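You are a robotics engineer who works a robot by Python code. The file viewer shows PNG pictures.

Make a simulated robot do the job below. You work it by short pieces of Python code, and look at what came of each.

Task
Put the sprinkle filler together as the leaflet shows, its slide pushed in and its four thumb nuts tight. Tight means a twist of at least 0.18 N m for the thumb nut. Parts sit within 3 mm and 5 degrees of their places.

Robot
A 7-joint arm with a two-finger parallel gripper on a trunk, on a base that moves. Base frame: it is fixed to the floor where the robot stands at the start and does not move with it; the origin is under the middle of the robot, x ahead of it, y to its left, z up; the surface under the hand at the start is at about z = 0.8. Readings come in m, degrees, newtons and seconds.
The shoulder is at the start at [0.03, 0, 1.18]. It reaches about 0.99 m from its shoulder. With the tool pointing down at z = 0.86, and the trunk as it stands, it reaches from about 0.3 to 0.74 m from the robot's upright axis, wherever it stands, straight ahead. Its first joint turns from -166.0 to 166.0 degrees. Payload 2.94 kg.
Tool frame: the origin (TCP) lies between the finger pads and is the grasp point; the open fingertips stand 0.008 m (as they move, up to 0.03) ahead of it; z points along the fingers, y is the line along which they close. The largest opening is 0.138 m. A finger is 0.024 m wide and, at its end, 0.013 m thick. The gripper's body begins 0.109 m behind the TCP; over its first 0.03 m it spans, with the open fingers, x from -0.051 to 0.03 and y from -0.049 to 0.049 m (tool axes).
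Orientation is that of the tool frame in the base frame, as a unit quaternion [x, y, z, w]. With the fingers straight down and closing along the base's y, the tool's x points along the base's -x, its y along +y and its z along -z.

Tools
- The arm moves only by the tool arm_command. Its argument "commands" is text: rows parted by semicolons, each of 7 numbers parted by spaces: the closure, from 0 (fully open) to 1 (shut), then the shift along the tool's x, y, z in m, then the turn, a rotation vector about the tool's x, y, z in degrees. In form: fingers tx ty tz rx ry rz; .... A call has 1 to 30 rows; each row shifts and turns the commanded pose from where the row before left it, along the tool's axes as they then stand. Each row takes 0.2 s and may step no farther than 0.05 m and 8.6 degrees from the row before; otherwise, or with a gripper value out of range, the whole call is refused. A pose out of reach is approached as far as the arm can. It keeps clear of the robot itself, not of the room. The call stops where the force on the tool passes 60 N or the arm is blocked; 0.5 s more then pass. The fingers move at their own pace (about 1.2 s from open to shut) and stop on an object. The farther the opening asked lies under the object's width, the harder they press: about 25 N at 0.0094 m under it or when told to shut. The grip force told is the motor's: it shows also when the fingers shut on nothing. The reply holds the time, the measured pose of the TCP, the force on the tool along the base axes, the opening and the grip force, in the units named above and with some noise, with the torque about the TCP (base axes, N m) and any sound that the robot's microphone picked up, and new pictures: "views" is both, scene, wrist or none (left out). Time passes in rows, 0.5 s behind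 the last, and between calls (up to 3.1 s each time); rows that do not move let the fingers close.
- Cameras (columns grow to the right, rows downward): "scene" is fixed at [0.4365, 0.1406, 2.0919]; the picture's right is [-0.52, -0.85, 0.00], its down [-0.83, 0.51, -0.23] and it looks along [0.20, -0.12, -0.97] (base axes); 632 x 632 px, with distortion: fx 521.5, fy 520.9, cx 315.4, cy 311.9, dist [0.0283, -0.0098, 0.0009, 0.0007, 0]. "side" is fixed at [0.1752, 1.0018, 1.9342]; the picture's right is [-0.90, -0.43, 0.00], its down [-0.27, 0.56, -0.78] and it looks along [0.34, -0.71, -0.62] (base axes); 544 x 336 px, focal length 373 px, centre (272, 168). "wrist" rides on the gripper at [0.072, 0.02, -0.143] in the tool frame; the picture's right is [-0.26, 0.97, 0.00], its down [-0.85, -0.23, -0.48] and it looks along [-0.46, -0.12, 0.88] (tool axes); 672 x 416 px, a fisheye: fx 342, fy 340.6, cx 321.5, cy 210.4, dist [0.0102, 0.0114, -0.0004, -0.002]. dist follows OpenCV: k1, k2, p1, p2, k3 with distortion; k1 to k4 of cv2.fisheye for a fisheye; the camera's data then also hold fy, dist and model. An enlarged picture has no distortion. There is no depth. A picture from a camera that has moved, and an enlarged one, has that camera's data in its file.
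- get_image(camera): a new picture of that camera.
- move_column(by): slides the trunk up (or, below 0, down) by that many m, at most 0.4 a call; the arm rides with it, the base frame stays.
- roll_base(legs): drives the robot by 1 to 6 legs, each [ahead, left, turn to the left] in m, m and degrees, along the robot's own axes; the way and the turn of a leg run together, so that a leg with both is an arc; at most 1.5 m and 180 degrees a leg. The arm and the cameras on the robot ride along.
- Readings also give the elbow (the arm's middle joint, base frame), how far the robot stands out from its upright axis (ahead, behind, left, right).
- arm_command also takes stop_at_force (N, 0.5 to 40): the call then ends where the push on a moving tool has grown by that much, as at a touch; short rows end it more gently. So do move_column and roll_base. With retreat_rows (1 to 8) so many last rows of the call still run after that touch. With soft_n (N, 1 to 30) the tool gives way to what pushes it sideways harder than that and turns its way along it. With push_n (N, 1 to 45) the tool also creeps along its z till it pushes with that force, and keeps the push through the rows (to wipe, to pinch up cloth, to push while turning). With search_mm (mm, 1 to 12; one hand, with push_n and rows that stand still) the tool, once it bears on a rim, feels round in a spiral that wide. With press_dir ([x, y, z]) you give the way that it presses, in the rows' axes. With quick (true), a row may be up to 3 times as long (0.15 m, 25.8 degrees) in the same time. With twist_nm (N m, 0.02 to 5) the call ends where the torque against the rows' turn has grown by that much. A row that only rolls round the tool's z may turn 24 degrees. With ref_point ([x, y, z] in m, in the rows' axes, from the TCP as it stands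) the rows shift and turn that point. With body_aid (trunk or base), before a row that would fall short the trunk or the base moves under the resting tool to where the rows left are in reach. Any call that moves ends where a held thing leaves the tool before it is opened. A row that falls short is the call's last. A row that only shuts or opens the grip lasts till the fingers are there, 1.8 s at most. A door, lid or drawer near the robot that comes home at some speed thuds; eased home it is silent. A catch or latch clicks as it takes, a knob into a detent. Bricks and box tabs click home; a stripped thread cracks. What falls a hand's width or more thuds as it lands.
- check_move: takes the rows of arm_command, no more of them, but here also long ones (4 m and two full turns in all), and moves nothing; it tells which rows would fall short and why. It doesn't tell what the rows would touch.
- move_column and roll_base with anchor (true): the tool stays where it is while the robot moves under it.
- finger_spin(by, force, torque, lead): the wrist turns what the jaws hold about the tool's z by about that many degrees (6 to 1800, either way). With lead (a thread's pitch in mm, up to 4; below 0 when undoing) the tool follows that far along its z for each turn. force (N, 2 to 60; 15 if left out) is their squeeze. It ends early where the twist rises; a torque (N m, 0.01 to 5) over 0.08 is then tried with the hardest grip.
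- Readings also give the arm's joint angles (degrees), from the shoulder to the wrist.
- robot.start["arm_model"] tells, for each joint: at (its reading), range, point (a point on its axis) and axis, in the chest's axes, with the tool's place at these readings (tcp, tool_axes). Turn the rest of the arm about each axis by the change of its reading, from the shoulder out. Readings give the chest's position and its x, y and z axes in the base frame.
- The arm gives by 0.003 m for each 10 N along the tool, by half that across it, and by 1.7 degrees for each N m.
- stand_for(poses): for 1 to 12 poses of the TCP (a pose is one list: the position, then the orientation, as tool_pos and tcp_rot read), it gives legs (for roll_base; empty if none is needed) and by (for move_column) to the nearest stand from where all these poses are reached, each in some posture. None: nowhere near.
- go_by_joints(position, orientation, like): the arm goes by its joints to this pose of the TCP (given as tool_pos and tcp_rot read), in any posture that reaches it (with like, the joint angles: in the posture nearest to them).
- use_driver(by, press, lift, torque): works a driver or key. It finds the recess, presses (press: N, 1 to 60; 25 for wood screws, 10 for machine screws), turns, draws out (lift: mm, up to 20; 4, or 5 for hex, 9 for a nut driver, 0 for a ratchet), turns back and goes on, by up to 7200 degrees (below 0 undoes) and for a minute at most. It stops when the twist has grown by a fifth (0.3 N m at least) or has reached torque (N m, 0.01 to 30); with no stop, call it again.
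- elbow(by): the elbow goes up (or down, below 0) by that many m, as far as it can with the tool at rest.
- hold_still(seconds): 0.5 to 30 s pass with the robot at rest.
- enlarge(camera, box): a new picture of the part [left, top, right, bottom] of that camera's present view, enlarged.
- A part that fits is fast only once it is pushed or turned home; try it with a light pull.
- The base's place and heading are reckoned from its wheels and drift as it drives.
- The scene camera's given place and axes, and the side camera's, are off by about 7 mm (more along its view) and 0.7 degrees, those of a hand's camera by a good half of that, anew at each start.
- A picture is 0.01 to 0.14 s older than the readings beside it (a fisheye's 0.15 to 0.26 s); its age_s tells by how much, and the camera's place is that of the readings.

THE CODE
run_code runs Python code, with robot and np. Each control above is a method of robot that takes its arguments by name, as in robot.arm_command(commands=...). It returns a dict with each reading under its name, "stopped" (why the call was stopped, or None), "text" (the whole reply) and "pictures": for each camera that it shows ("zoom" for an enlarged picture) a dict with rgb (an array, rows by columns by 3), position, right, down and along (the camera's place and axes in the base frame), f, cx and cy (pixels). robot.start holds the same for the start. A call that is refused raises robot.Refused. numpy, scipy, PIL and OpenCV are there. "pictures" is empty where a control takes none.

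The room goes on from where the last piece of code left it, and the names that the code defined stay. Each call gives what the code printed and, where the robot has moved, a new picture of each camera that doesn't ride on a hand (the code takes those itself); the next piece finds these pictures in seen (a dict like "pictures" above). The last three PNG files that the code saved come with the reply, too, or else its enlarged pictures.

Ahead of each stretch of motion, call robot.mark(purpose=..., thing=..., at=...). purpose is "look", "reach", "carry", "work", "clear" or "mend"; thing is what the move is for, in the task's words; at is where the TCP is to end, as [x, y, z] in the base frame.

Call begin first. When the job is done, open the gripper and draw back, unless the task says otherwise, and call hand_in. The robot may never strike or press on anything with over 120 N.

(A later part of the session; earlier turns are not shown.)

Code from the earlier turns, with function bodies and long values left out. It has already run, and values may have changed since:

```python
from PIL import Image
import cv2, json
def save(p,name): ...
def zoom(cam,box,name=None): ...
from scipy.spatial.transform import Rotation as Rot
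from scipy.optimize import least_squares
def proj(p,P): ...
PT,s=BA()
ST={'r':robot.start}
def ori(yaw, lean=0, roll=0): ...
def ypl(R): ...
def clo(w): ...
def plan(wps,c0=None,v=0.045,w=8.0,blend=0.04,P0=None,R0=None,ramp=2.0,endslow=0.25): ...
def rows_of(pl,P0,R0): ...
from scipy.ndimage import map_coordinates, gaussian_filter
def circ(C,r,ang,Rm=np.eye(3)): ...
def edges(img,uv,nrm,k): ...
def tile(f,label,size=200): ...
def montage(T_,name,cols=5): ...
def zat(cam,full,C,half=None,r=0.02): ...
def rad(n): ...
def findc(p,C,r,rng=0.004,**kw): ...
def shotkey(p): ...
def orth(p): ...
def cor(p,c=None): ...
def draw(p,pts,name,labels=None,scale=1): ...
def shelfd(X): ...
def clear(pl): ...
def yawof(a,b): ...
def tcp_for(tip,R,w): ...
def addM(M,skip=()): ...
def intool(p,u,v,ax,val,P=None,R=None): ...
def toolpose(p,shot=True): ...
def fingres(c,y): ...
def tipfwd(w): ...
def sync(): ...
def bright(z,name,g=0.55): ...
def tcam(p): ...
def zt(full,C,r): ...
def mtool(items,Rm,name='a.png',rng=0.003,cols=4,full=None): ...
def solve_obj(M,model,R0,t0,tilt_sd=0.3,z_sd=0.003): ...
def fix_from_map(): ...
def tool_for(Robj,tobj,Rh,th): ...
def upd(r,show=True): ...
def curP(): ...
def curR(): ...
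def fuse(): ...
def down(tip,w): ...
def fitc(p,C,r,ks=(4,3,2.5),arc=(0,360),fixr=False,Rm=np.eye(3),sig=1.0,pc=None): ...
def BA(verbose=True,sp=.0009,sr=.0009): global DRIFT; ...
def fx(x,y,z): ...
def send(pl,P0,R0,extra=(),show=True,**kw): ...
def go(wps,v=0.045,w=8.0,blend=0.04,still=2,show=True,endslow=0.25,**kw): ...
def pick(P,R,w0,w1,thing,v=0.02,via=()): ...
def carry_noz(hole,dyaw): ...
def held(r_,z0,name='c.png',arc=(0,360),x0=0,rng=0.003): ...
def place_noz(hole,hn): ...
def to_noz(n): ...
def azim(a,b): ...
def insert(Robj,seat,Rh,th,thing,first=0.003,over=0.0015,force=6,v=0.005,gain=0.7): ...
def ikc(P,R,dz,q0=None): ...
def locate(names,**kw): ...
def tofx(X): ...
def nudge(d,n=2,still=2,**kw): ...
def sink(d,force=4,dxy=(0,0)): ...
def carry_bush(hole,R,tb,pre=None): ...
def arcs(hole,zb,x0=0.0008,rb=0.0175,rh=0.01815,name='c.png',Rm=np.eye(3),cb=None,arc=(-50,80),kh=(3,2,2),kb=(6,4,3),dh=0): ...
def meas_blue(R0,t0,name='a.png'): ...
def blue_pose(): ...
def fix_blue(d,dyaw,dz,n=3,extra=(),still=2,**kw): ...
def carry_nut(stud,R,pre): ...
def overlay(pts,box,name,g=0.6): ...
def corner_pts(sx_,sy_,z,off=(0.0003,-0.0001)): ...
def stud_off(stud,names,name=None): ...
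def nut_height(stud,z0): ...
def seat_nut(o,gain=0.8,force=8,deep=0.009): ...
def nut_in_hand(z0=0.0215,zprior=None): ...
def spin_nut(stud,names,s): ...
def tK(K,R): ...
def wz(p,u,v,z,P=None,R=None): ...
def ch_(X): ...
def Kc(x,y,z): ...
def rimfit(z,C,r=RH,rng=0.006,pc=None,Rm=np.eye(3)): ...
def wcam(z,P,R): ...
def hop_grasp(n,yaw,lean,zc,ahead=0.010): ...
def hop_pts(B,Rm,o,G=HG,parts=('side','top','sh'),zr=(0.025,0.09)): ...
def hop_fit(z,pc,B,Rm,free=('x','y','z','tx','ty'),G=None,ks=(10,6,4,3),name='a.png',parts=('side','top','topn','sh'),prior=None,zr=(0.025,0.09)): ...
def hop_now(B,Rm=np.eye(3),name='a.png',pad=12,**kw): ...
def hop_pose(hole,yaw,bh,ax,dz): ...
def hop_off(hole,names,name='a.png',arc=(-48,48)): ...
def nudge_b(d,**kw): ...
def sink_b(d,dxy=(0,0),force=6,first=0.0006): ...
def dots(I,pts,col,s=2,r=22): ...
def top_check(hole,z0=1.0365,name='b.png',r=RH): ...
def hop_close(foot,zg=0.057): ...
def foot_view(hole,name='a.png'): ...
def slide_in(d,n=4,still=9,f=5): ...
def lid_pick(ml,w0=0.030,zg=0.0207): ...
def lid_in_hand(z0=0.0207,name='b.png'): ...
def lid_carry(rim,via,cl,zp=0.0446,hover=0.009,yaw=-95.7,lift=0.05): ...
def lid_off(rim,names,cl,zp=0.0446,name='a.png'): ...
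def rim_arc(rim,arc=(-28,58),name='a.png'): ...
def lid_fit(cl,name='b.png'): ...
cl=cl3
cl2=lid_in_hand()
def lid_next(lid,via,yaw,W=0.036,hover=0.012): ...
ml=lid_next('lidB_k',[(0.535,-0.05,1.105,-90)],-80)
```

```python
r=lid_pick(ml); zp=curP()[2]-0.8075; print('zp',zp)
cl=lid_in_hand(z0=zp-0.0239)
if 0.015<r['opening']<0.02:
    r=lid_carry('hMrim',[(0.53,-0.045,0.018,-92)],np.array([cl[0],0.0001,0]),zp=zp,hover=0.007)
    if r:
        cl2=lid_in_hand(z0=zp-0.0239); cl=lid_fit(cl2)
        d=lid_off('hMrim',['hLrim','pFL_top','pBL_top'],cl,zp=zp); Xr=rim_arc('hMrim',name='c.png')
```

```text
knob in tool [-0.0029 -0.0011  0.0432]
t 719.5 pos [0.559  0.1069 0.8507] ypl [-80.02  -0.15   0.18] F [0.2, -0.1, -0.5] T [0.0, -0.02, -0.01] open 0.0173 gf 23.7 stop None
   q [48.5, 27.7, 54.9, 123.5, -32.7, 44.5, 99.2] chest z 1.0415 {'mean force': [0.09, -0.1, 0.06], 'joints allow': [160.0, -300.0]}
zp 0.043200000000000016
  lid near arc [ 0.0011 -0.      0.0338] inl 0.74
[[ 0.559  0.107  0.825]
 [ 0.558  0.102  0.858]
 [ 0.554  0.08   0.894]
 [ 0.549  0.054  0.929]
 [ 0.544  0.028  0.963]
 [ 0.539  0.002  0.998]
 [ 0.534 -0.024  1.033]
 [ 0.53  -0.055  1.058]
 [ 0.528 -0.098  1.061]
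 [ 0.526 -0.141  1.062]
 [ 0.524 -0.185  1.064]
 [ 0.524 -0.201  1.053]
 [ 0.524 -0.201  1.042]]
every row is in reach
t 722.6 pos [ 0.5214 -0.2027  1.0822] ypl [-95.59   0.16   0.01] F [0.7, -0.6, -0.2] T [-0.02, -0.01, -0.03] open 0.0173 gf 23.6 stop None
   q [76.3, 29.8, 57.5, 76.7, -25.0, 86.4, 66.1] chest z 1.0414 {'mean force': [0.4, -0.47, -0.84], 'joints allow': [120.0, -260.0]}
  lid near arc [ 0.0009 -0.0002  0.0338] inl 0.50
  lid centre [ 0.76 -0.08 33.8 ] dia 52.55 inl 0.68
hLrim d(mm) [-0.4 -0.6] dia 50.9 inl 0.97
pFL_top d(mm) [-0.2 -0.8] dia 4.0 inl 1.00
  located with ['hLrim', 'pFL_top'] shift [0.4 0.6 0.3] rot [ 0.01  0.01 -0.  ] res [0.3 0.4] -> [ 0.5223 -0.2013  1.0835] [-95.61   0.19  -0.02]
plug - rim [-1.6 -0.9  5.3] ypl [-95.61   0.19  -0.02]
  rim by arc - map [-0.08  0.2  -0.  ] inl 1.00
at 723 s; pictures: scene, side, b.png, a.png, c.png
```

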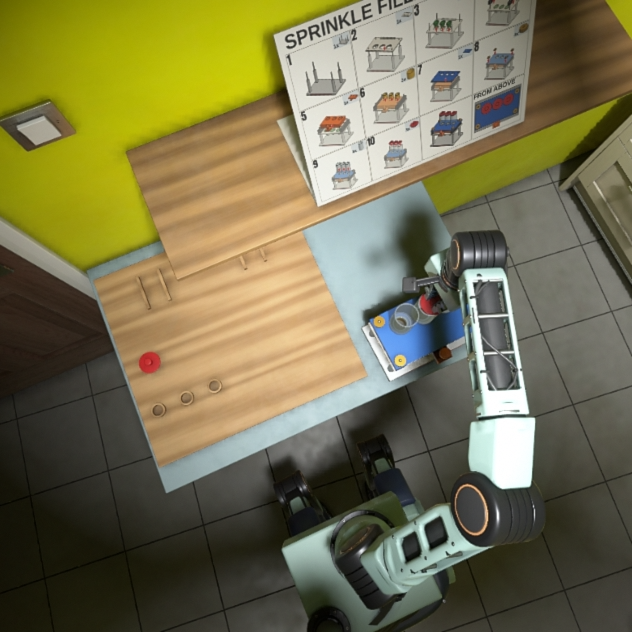

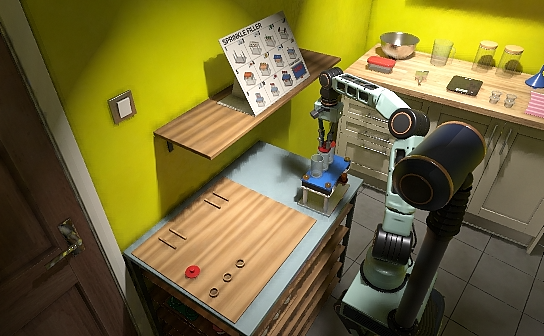

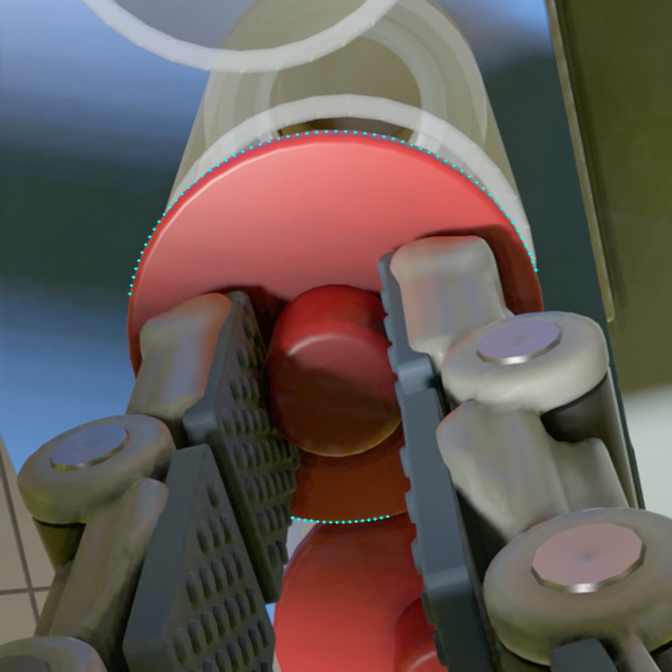

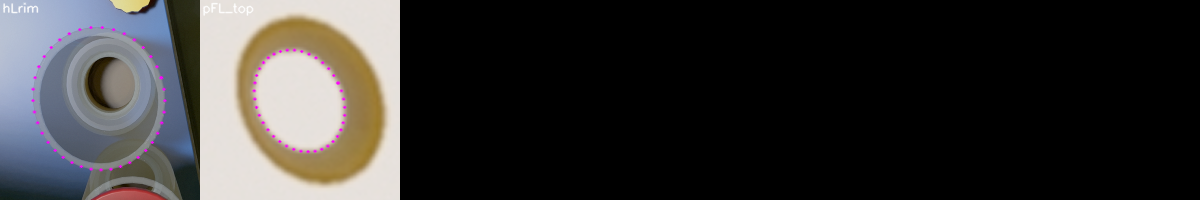

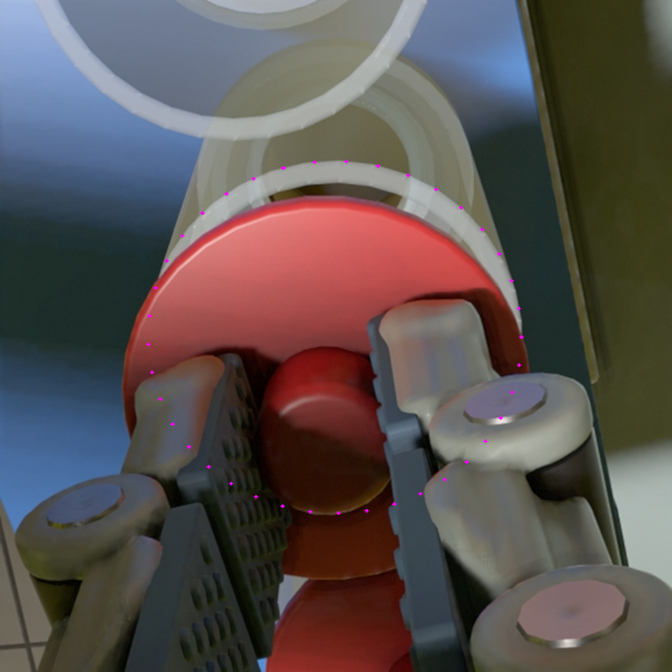

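```python
PT['hMrim']=(PT['hMrim']+Xr)/2
nudge_b([0.0009,0.0007,-0.0032],n=2)
d=lid_off('hMrim',['hLrim','pFL_top'],cl,zp=zp)
```

```text
t 723.5 pos [ 0.5235 -0.2005  1.0805] ypl [-95.59   0.16   0.01] F [-0.2, -0.6, -0.3] T [0.03, -0.01, 0.01] open 0.0173 gf 23.5 stop None
   q [76.2, 29.7, 57.4, 77.2, -24.9, 86.0, 66.3] chest z 1.0414 {'mean force': [0.28, 0.49, 0.39], 'joints allow': [120.0, -260.0]}
hLrim d(mm) [ 0.3 -0.5] dia 51.1 inl 1.00
pFL_top d(mm) [ 0.3 -0.5] dia 4.1 inl 1.00
  located with ['hLrim', 'pFL_top'] shift [-0.3  0.5  0. ] rot [ 0.  0. -0.] res [0.1 0.1] -> [ 0.5237 -0.2001  1.0808] [-95.66   0.19  -0.01]
plug - rim [-0.2  0.2  2.6] ypl [-95.66   0.19  -0.01]
at 724 s; pictures: scene, side, a.png
```

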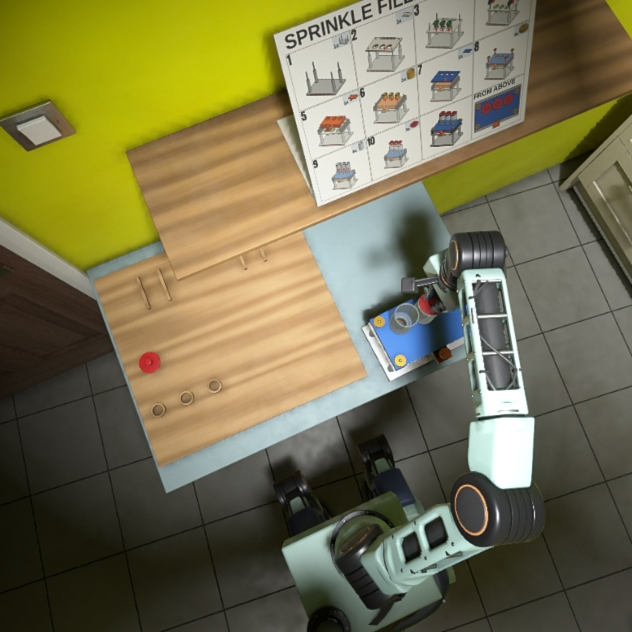

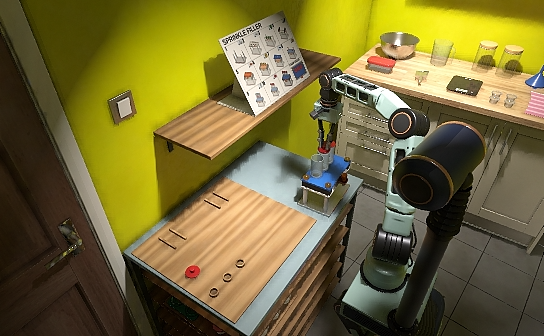

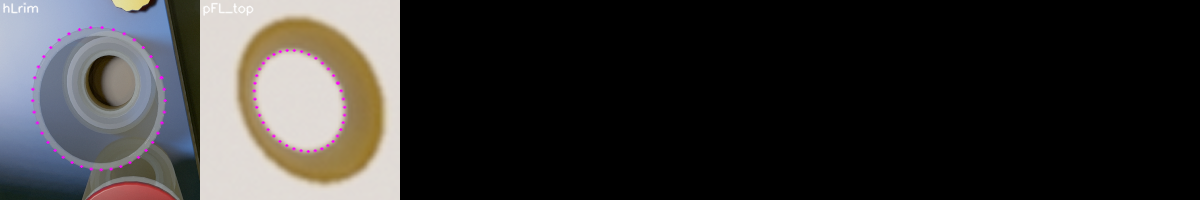

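```python
r=slide_in((0.0,0.0),n=1,still=7,f=4)
d=lid_off('hMrim',['hLrim','pFL_top'],cl,zp=zp)
zs=zoom('side',[300,130,344,174],'c.png'); zoom('wrist',[250,60,390,280],'b.png');
```

```text
t 725.3 pos [ 0.5227 -0.2004  1.0716] ypl [-95.59   0.08   0.08] F [0.1, -0.4, 4.1] T [0.08, 0.02, 0.05] open 0.0173 gf 23.8 stop None
   q [76.4, 29.9, 57.1, 78.6, -24.9, 84.5, 66.5] chest z 1.0415 {'mean force': [0.08, -0.1, 0.8], 'joints allow': [120.0, -260.0]}
  sank mm 9.2
hLrim d(mm) [-0.2  0.2] dia 51.1 inl 1.00
pFL_top d(mm) [-0.2  0.3] dia 4.1 inl 1.00
  located with ['hLrim', 'pFL_top'] shift [ 0.2 -0.2 -0.2] rot [-0. -0.  0.] res [0.1 0.2] -> [ 0.5236 -0.1997  1.0715] [-95.64   0.07   0.06]
plug - rim [-0.2  0.7 -6.7] ypl [-95.64   0.07   0.06]
at 725 s; pictures: scene, side, a.png, c.png, b.png
```

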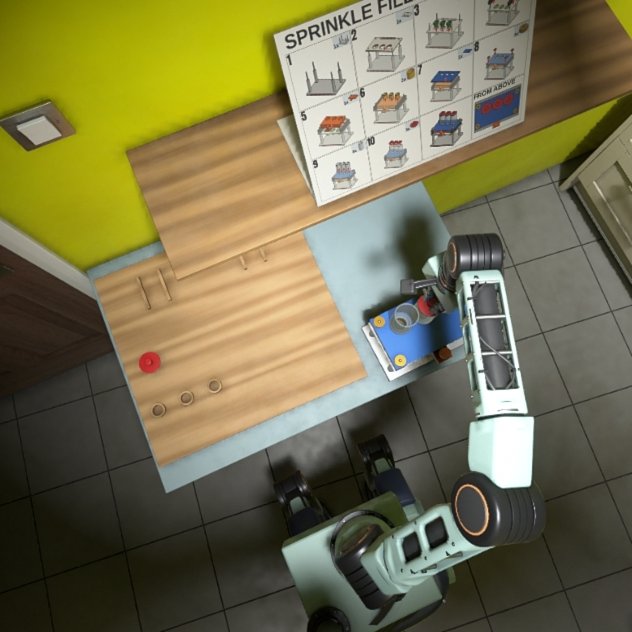

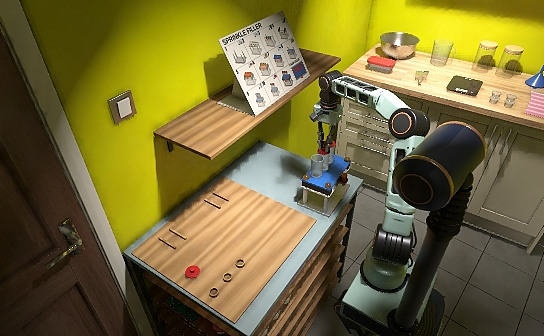

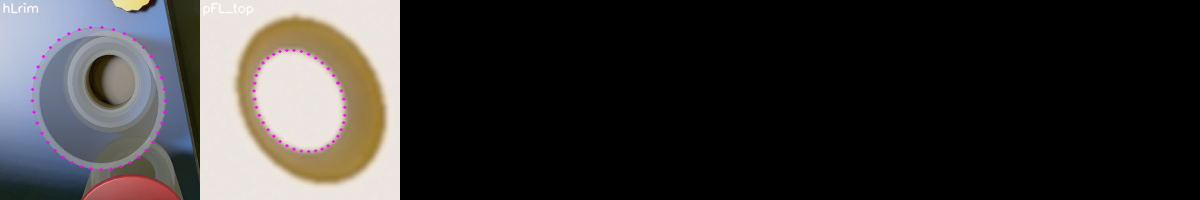

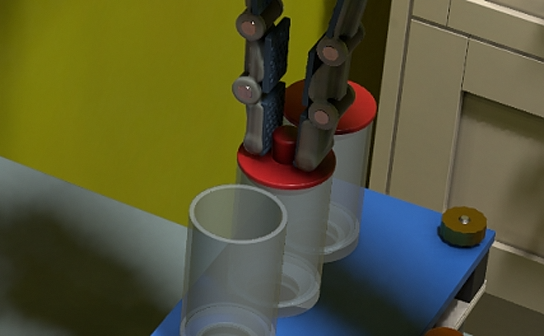

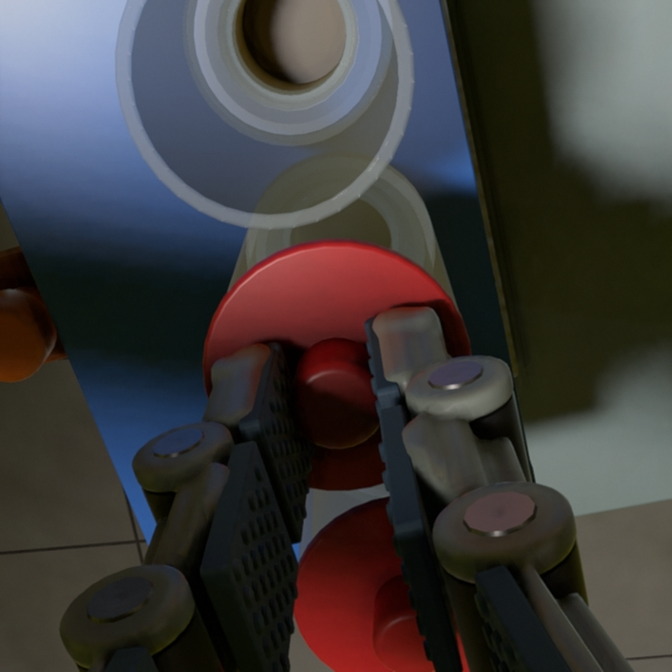

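```python
ml=lid_next('lidC_k',[(0.54,-0.05,1.105,-88),(0.66,0.31,0.97,-55)],-45)
print(ST['r']['elbow'])
zs=zoom('side',[300,128,356,184],'c.png')
```

```text
t 726.7 pos [ 0.5227 -0.2004  1.0715] ypl [-95.59   0.16   0.01] F [0.3, -0.2, -0.4] T [-0.04, -0.03, 0.02] open 0.0321 gf 0.0 stop None
   q [76.4, 29.8, 57.1, 78.6, -24.8, 84.5, 66.5] chest z 1.0414 {'mean force': [0.05, -0.03, 0.16], 'joints allow': [120.0, -260.0]}
[[ 0.523 -0.2    1.06 ]
 [ 0.525 -0.186  1.081]
 [ 0.53  -0.142  1.08 ]
 [ 0.535 -0.098  1.078]
 [ 0.54  -0.054  1.075]
 [ 0.552 -0.013  1.062]
 [ 0.565  0.026  1.047]
 [ 0.579  0.066  1.032]
 [ 0.592  0.106  1.018]
 [ 0.605  0.146  1.003]
 [ 0.619  0.186  0.988]
 [ 0.632  0.225  0.973]
 [ 0.645  0.265  0.958]
 [ 0.66   0.304  0.943]
 [ 0.691  0.33   0.93 ]
 [ 0.727  0.353  0.917]
 [ 0.763  0.377  0.904]
 [ 0.788  0.393  0.882]
 [ 0.79   0.394  0.855]
 [ 0.79   0.394  0.844]]
every row is in reach
t 731.2 pos [0.791  0.3942 0.8721] ypl [-45.18  -0.04   0.11] F [-0.6, 0.2, -1.0] T [-0.02, 0.0, 0.0] open 0.0361 gf 0.0 stop None
   q [-6.1, 62.8, 52.6, 56.0, -45.9, 78.8, 84.9] chest z 1.0414 {'mean force': [0.58, -0.17, -0.05], 'joints allow': [100.0, -260.0]}
knob d(mm) [ 0.7 -1.3] dia 17.6 inl 0.79
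lid d(mm) [ 0.7 -0.8] dia 52.8 inl 0.64
[0.5076, 0.1879, 1.1898]
at 731 s; pictures: scene, side, a.png, c.png
```

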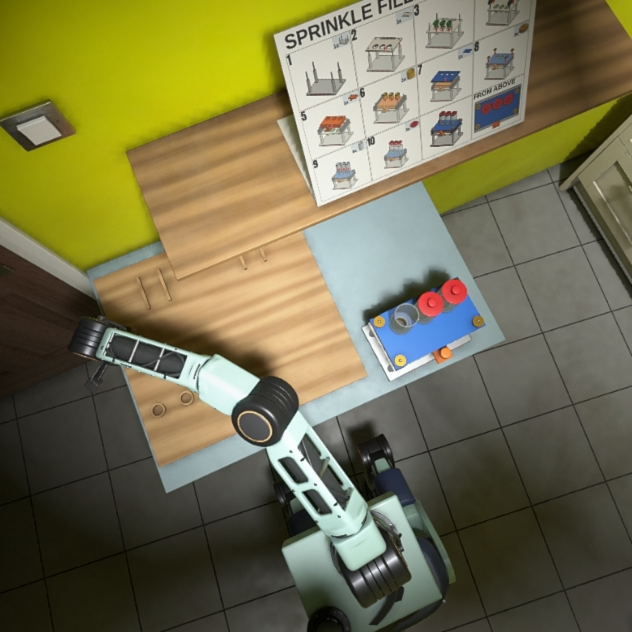

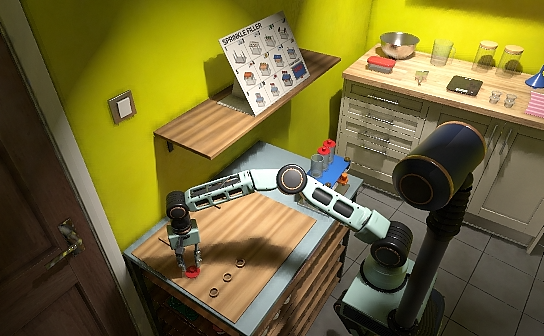

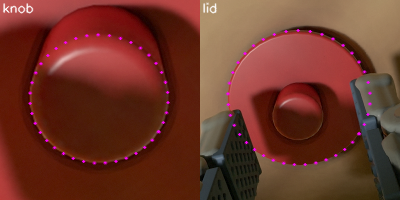

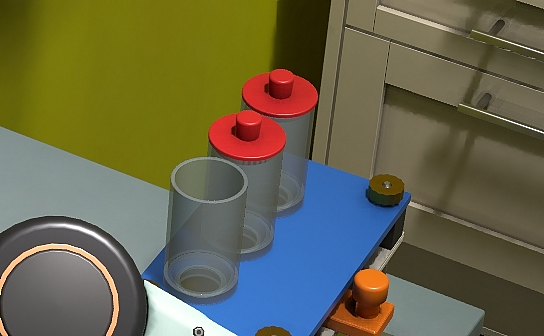

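```python
r=lid_pick(ml); zp=curP()[2]-0.8075; print('zp',zp)
cl=lid_in_hand(z0=zp-0.0239)
if 0.015<r['opening']<0.02:
    r=lid_carry('hLrim',[(0.66,0.31,-0.10,-55),(0.55,0.0,0.018,-85)],np.array([cl[0],0.0001,0]),zp=zp,hover=0.008)
    if r:
        cl2=lid_in_hand(z0=zp-0.0239); cl=lid_fit(cl2)
        d=lid_off('hLrim',['pFL_top','pBL_top','pFR_top'],cl,zp=zp); Xr=rim_arc('hLrim',name='c.png')
```

```text
knob in tool [-0.0005 -0.0024  0.0415]
t 733.8 pos [0.7902 0.3922 0.8529] ypl [-45.13  -0.19   0.17] F [0.0, 2.0, 1.3] T [0.03, -0.01, 0.02] open 0.0175 gf 22.8 stop None
   q [-5.8, 63.8, 51.7, 57.5, -46.1, 76.5, 85.2] chest z 1.0414 {'mean force': [-0.03, 0.26, 0.6], 'joints allow': [110.0, -260.0]}
zp 0.045399999999999996
  lid near arc [0.002  0.0001 0.036 ] inl 0.79
[[ 0.79   0.392  0.825]
 [ 0.785  0.389  0.856]
 [ 0.756  0.371  0.88 ]
 [ 0.724  0.35   0.901]
 [ 0.692  0.33   0.922]
 [ 0.662  0.307  0.943]
 [ 0.646  0.27   0.958]
 [ 0.632  0.232  0.973]
 [ 0.618  0.193  0.988]
 [ 0.605  0.154  1.002]
 [ 0.591  0.115  1.017]
 [ 0.577  0.077  1.032]
 [ 0.563  0.038  1.047]
 [ 0.551 -0.001  1.059]
 [ 0.544 -0.044  1.062]
 [ 0.538 -0.087  1.064]
 [ 0.533 -0.131  1.065]
 [ 0.531 -0.147  1.054]
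 [ 0.531 -0.147  1.043]]
every row is in reach
t 738.1 pos [ 0.5303 -0.1485  1.0861] ypl [-95.75   0.25  -0.07] F [0.6, -0.1, 0.2] T [-0.02, 0.0, -0.01] open 0.0175 gf 22.7 stop None
   q [77.2, 24.3, 60.2, 83.8, -21.2, 84.0, 70.3] chest z 1.0413 {'mean force': [0.28, -0.49, -0.58], 'joints allow': [110.0, -270.0]}
  lid near arc [ 0.002 -0.     0.036] inl 0.72
  lid centre [ 1.91 -0.08 36.  ] dia 52.54 inl 0.82
pFL_top d(mm) [0.3 0.3] dia 4.1 inl 1.00
pBL_top d(mm) [-0.   0.2] dia 4.0 inl 1.00
pFR_top d(mm) [-0.  2.] dia 4.1 inl 0.64
  located with ['pFL_top', 'pBL_top', 'pFR_top'] shift [ 0.3 -0.2  1.3] rot [-0.02  0.01  0.06] res [0.4 0.8 1.6] -> [ 0.5307 -0.1475  1.088 ] [-95.8    0.21  -0.08]
plug - rim [-0.2 -0.9  7.4] ypl [-95.8    0.21  -0.08]
  rim by arc - map [ 0.16 -0.   -0.  ] inl 1.00
at 738 s; pictures: scene, side, b.png, a.png, c.png
```

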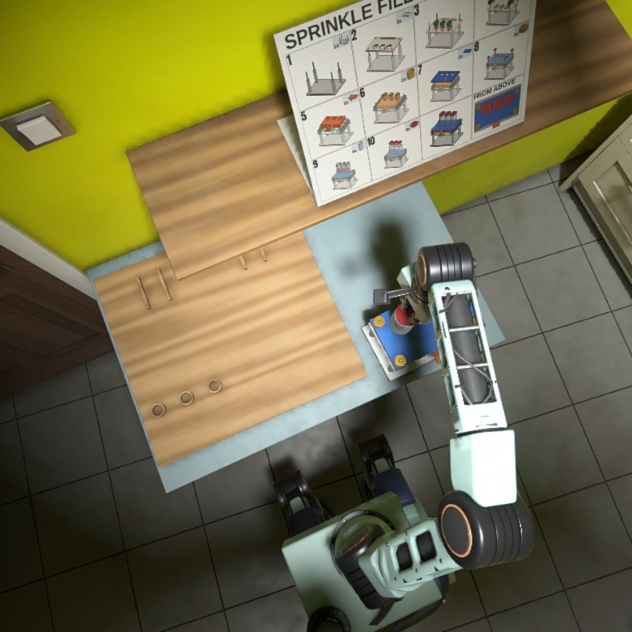

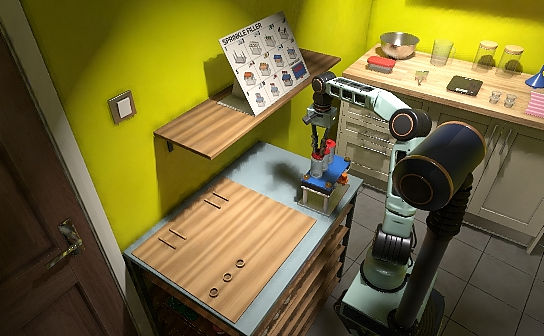

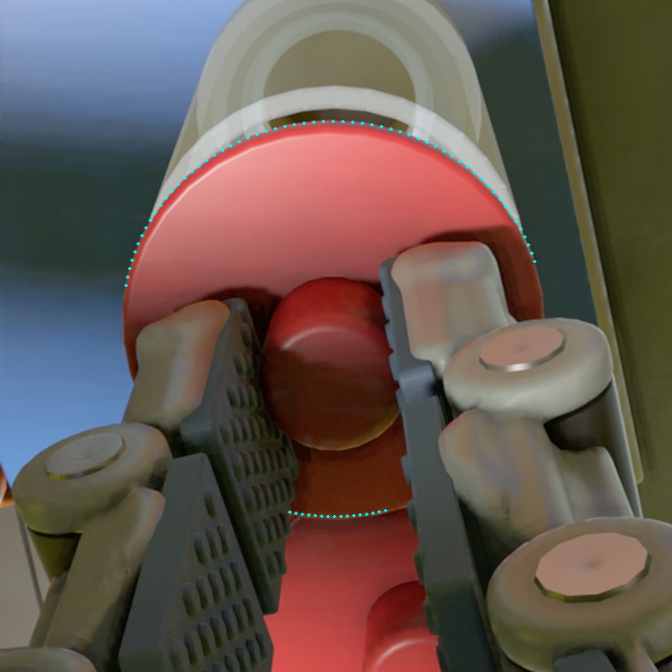

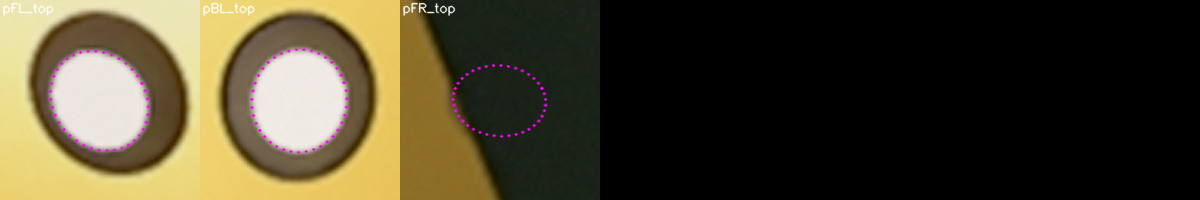

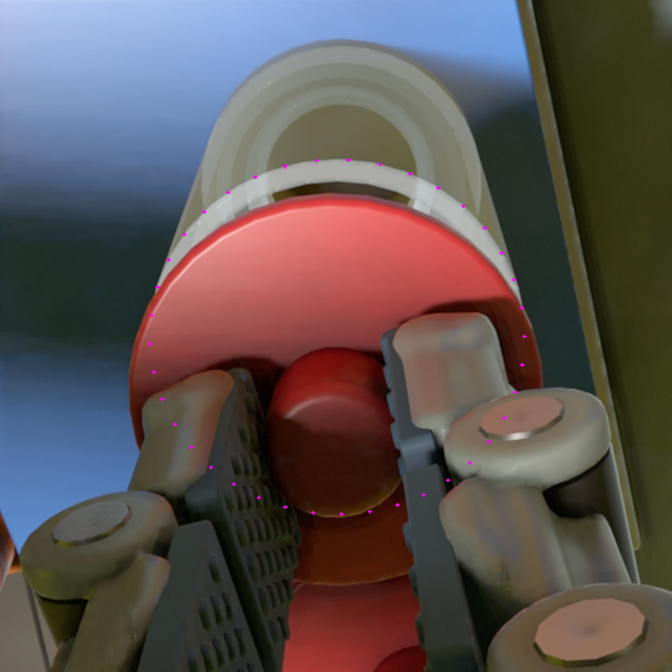

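```python
nudge_b([0.0002,0.0006,-0.0045],n=2)
d=lid_off('hLrim',['pFL_top','pBL_top'],cl,zp=zp); Xr=rim_arc('hLrim',arc=(-20,50),name='c.png')
```

```text
t 739.0 pos [ 0.5302 -0.1478  1.0821] ypl [-95.75   0.17  -0.15] F [-0.8, -0.1, 0.4] T [-0.03, 0.01, -0.01] open 0.0175 gf 22.6 stop None
   q [77.5, 24.1, 60.1, 84.6, -21.0, 83.3, 70.3] chest z 1.0413 {'mean force': [0.13, -0.14, -0.56], 'joints allow': [110.0, -270.0]}
pFL_top d(mm) [ 0.1 -0.1] dia 4.1 inl 1.00
pBL_top d(mm) [-0.1 -0.2] dia 4.0 inl 1.00
  located with ['pFL_top', 'pBL_top'] shift [0.  0.2 0.3] rot [0. 0. 0.] res [0.3 0.3] -> [ 0.5303 -0.1474  1.0825] [-95.83   0.11  -0.09]
plug - rim [-0.6 -0.7  2. ] ypl [-95.83   0.11  -0.09]
  rim by arc - map [ 0.    0.09 -0.  ] inl 1.00
at 739 s; pictures: scene, side, a.png, c.png
```

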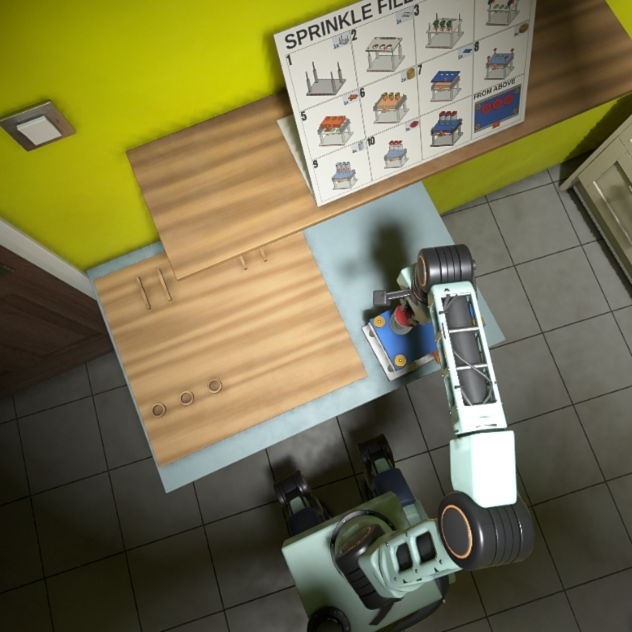

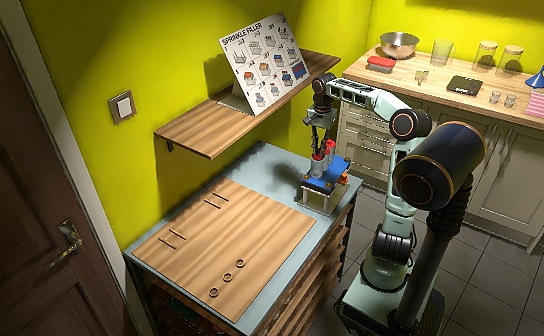

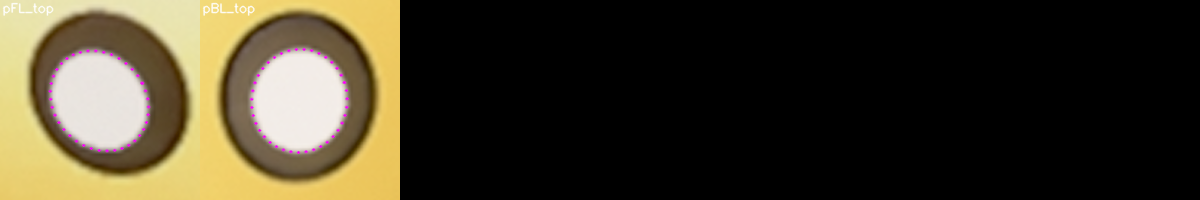

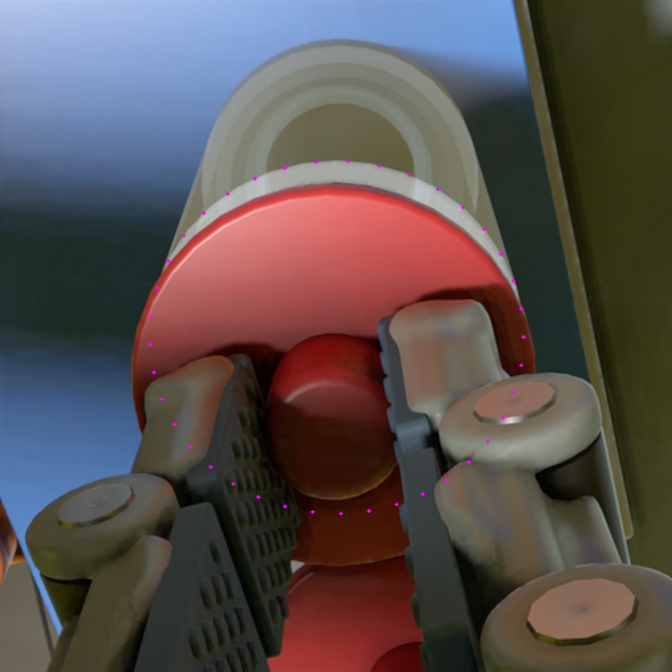

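```python
r=slide_in((0.0005,0.0006),n=2,still=8,f=4)
d=lid_off('hLrim',['pFL_top','pBL_top'],cl,zp=zp)
zs=zoom('side',[296,134,340,178],'c.png'); zoom('wrist',[250,60,390,280],'b.png');
```

```text
t 741.2 pos [ 0.5297 -0.1474  1.0732] ypl [-95.75   0.16   0.01] F [0.3, -0.8, 3.5] T [0.02, -0.02, -0.04] open 0.0175 gf 22.6 stop None
   q [77.4, 24.2, 59.8, 86.0, -21.0, 81.8, 70.5] chest z 1.0413 {'mean force': [-0.01, 0.05, 1.34], 'joints allow': [110.0, -270.0]}
  sank mm 9.3
pFL_top d(mm) [-0.6 -0.5] dia 4.1 inl 1.00
pBL_top d(mm) [-0.6 -0.6] dia 4.0 inl 1.00
  located with ['pFL_top', 'pBL_top'] shift [ 0.6  0.5 -0.1] rot [ 0. -0.  0.] res [0.1 0.2] -> [ 0.5303 -0.1461  1.0732] [-95.83   0.07   0.04]
plug - rim [-0.5  0.6 -7.4] ypl [-95.83   0.07   0.04]
at 741 s; pictures: scene, side, a.png, c.png, b.png
```

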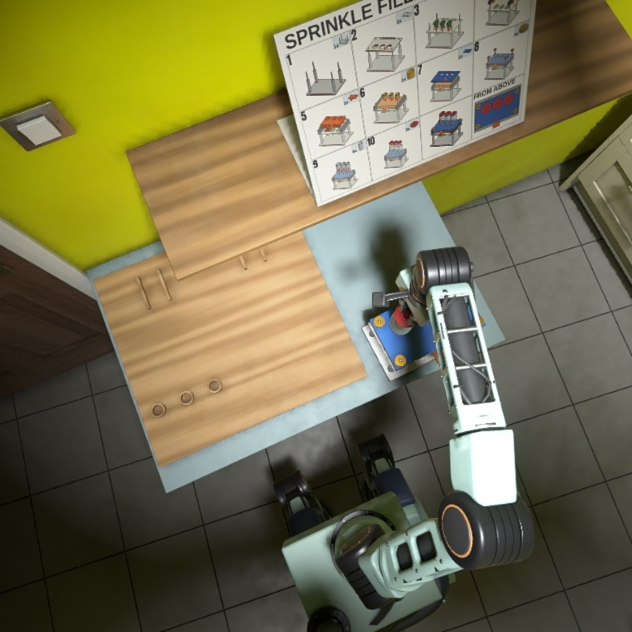

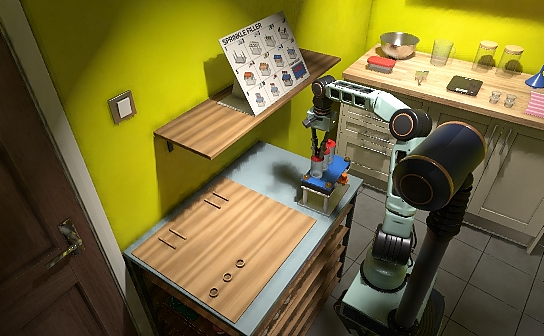

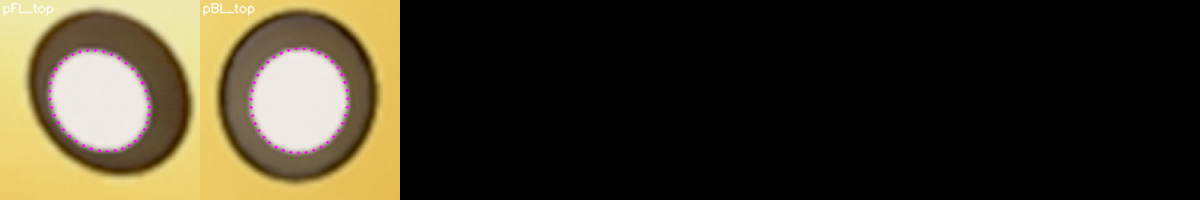

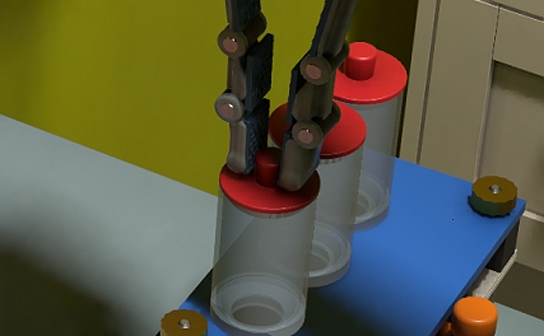

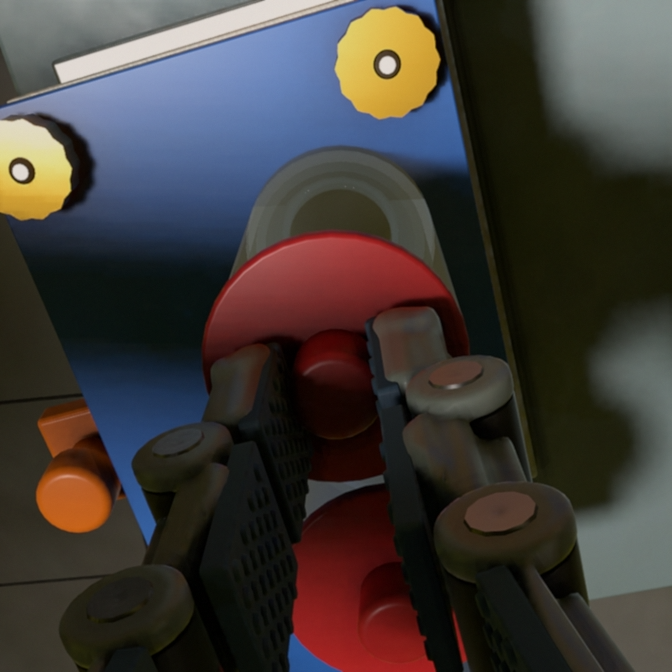

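```python
P0=curP(); robot.mark(purpose='clear',thing='lid',at=[0.53,0.06,1.14])
r=robot.arm_command(commands='; '.join('%.4f 0 0 0 0 0 0'%clo(w) for w in (0.022,0.034))); ST['c']=clo(0.034); upd(r)
full=robot.get_image(camera='side')['pictures']['side']; Ts=[]
for n in 'LMR':
    C=PT['h%srim'%n]+[0,0,0.002]; z=zat('side',full,C,r=0.03); pc=cor(z); a0=np.degrees(np.arctan2(*(pc['position']-C)[[1,0]]))
    f=fitc(z,C,0.0263,ks=(5,3,2),arc=(a0-80,a0+80),fixr=True); Ts.append(tile(f,n)); print(n,((f['C']-C)*1000).round(1),f['inl'])
montage(Ts,'a.png',3)
M=locate(['pFL_top','pBL_top'],name=None); P,R=curP(),curR()
m=mtool({n:(R.T@(PT['h%srim'%n]+[0,0,0.0155]-P),0.0088) for n in 'LMR'},R.T,name='b.png',rng=0.003,cols=3)
zoom('wrist',[240,100,400,340],'c.png');
```

```text
t 742.6 pos [ 0.5296 -0.1473  1.0732] ypl [-95.75   0.17  -0.15] F [-0.5, 0.5, -0.8] T [0.02, 0.01, 0.02] open 0.0343 gf 0.0 stop None
   q [77.3, 24.2, 59.7, 86.0, -21.1, 81.8, 70.5] chest z 1.0413 {'mean force': [-0.17, 0.11, 0.18], 'joints allow': [110.0, -270.0]}
L [-0.3  1.3  0. ] 1.0
M [-0.1  0.3  0. ] 0.7638888888888888
R [-2.  -3.8  0. ] 0.7222222222222222
pFL_top d(mm) [-0.6 -0.4] dia 4.1 inl 1.00
pBL_top d(mm) [-0.4 -0.5] dia 4.0 inl 1.00
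  located with ['pFL_top', 'pBL_top'] shift [ 0.4  0.4 -0.3] rot [ 0. -0.  0.] res [0.2 0.2] -> [ 0.5303 -0.1461  1.0733] [-95.81   0.11  -0.09]
L d(mm) [-0.8 -0.3] dia 17.8 inl 0.69
M d(mm) [-0.4 -1. ] dia 17.6 inl 0.76
R d(mm) [-0.6 -2.7] dia 17.9 inl 0.56
at 743 s; pictures: scene, side, a.png, b.png, c.png
```

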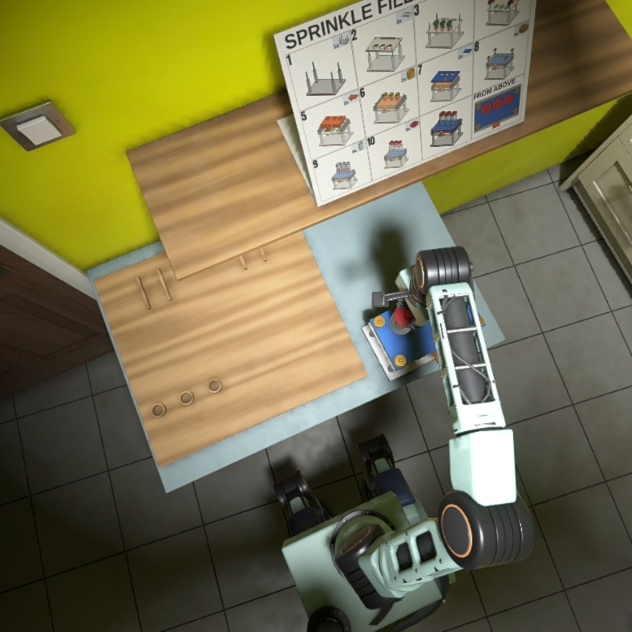

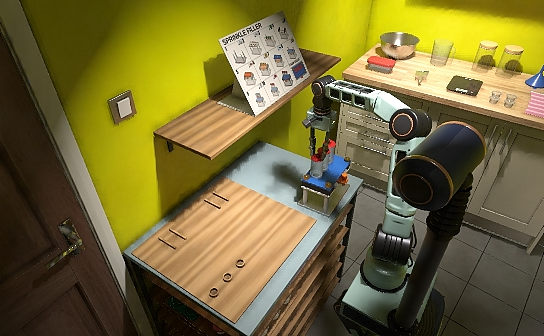

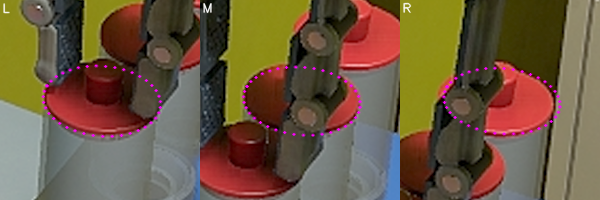

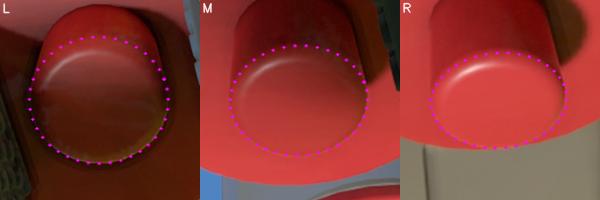

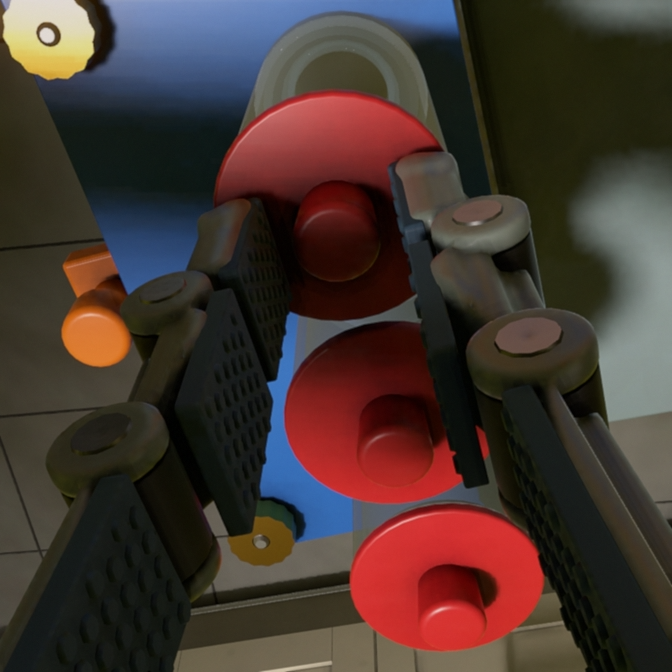

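```python
P,R=curP(),curR()
full=robot.get_image(camera='wrist')['pictures']['wrist']
def lid_pose(z,pc,C,Rm,near=(-80,80),far=(110,250),free=('x','y','z','tx','ty'),r=0.0262,name=None,ks=(8,5,3),sg=dict(x=5,y=5,z=5,tx=60,ty=60)):
    img=gaussian_filter(np.sqrt(z['rgb'].astype(float)),(1.2,1.2,0)); v=Rm.T@(np.array(pc['position'])-C); a0=np.arctan2(v[1],v[0])
    an=a0+np.radians(np.linspace(*near,50)); af=a0+np.radians(np.linspace(*far,50))
    def pts(x,e=0):
        d=dict(zip(free,x*1e-3)); c=C+Rm@[d.get('x',0),d.get('y',0),d.get('z',0)]; Q=Rm@Rot.from_rotvec([d.get('tx',0),d.get('ty',0),0]).as_matrix()
        return np.vstack([circ(c+Q[:,2]*0.0005,r,an+e,Q),circ(c+Q[:,2]*0.0025,r,af+e,Q)])
    x=np.zeros(len(free))
    for k in ks:
        uv=proj(pc,pts(x)); tg=proj(pc,pts(x,1e-3))-uv; tg/=np.linalg.norm(tg,axis=1)[:,None]; n=np.stack([tg[:,1],-tg[:,0]],1)
        red=(img[...,0]-0.5*(img[...,1]+img[...,2]))[...,None].repeat(3,2)
        d,g=edges(red,uv,n,k); E=uv+d[:,None]*n
        s=least_squares(lambda x:np.r_[((proj(pc,pts(x))-E)*n).sum(1),x/np.array([sg[a] for a in free])],x,loss='cauchy',f_scale=1.0); x=s.x
    im=(255*(z['rgb']/255.)**0.7).astype(np.uint8)
    for q in proj(pc,pts(x)): cv2.circle(im,tuple(np.round(q*16).astype(int)),16,(0,255,255),-1,cv2.LINE_AA,4)
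    print('  ',{a:round(float(b),2) for a,b in zip(free,x)},'inl',(np.abs(s.fun[:-len(free)])<1.2).mean().round(2)); return x,im
ims=[]
for n in 'LMR':
    C=R.T@(PT['h%srim'%n]-P); z=zt(full,C,0.026); print(n)
    x,im=lid_pose(z,tcam(z),C,R.T,free=('x','y','z')); x,im=lid_pose(z,tcam(z),C,R.T); ims.append(im)
Image.fromarray(np.hstack(ims)).save('a.png')
zoom('side',[314,134,346,160],'b.png');
```

```text
L
   {'x': -1.06, 'y': -0.13, 'z': -1.32} inl 0.74
   {'x': -0.73, 'y': 0.43, 'z': 0.46, 'tx': 30.32, 'ty': -23.23} inl 0.78
M
   {'x': -0.06, 'y': 0.56, 'z': 0.61} inl 0.88
   {'x': -0.14, 'y': 0.32, 'z': 0.22, 'tx': -2.95, 'ty': 7.27} inl 0.91
R
   {'x': -0.17, 'y': 0.12, 'z': 0.83} inl 0.92
   {'x': -0.49, 'y': -1.09, 'z': -0.38, 'tx': -11.63, 'ty': -1.76} inl 0.91
at 743 s; pictures: b.png
```

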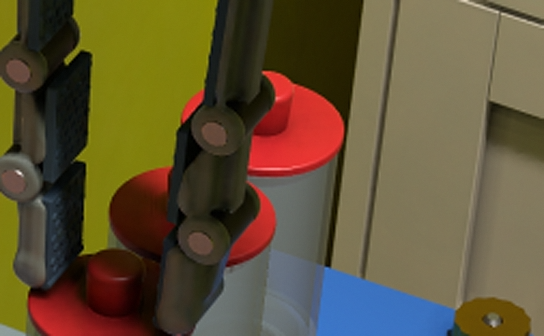

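```python
P0=curP(); Pe=np.array([0.52,0.07,1.14])
wps=[(P0+[0,0,0.045],ST['Rc'],clo(0.04)),(Pe,ST['Rc'],0.0)]
pl,Pq,Rq=plan(wps,R0=ST['Rc'],blend=0.025); ck=robot.check_move(commands='; '.join(rows_of(pl,Pq,Rq))); print(ck['text'])
if 'every row' in ck['text']:
    robot.mark(purpose='clear',thing='sprinkle filler',at=list(Pe))
    r=go(wps,blend=0.025,still=3)
    zoom('scene',[355,268,495,388],'a.png'); zoom('side',[285,130,365,222],'b.png'); save(robot.get_image(camera='wrist')['pictures']['wrist'],'c.png')
```

```text
every row is in reach
t 745.0 pos [0.5211 0.0692 1.1411] ypl [-95.91  -0.09   0.08] F [-0.2, -0.9, -0.3] T [0.0, 0.04, 0.01] open 0.138 gf 0.1 stop None
   q [81.8, -11.1, 63.0, 98.1, 10.1, 87.0, 67.6] chest z 1.041 {'mean force': [0.22, 0.22, 0.31], 'joints allow': [150.0, 0.0]}
at 745 s; pictures: scene, side, a.png, b.png, c.png
```

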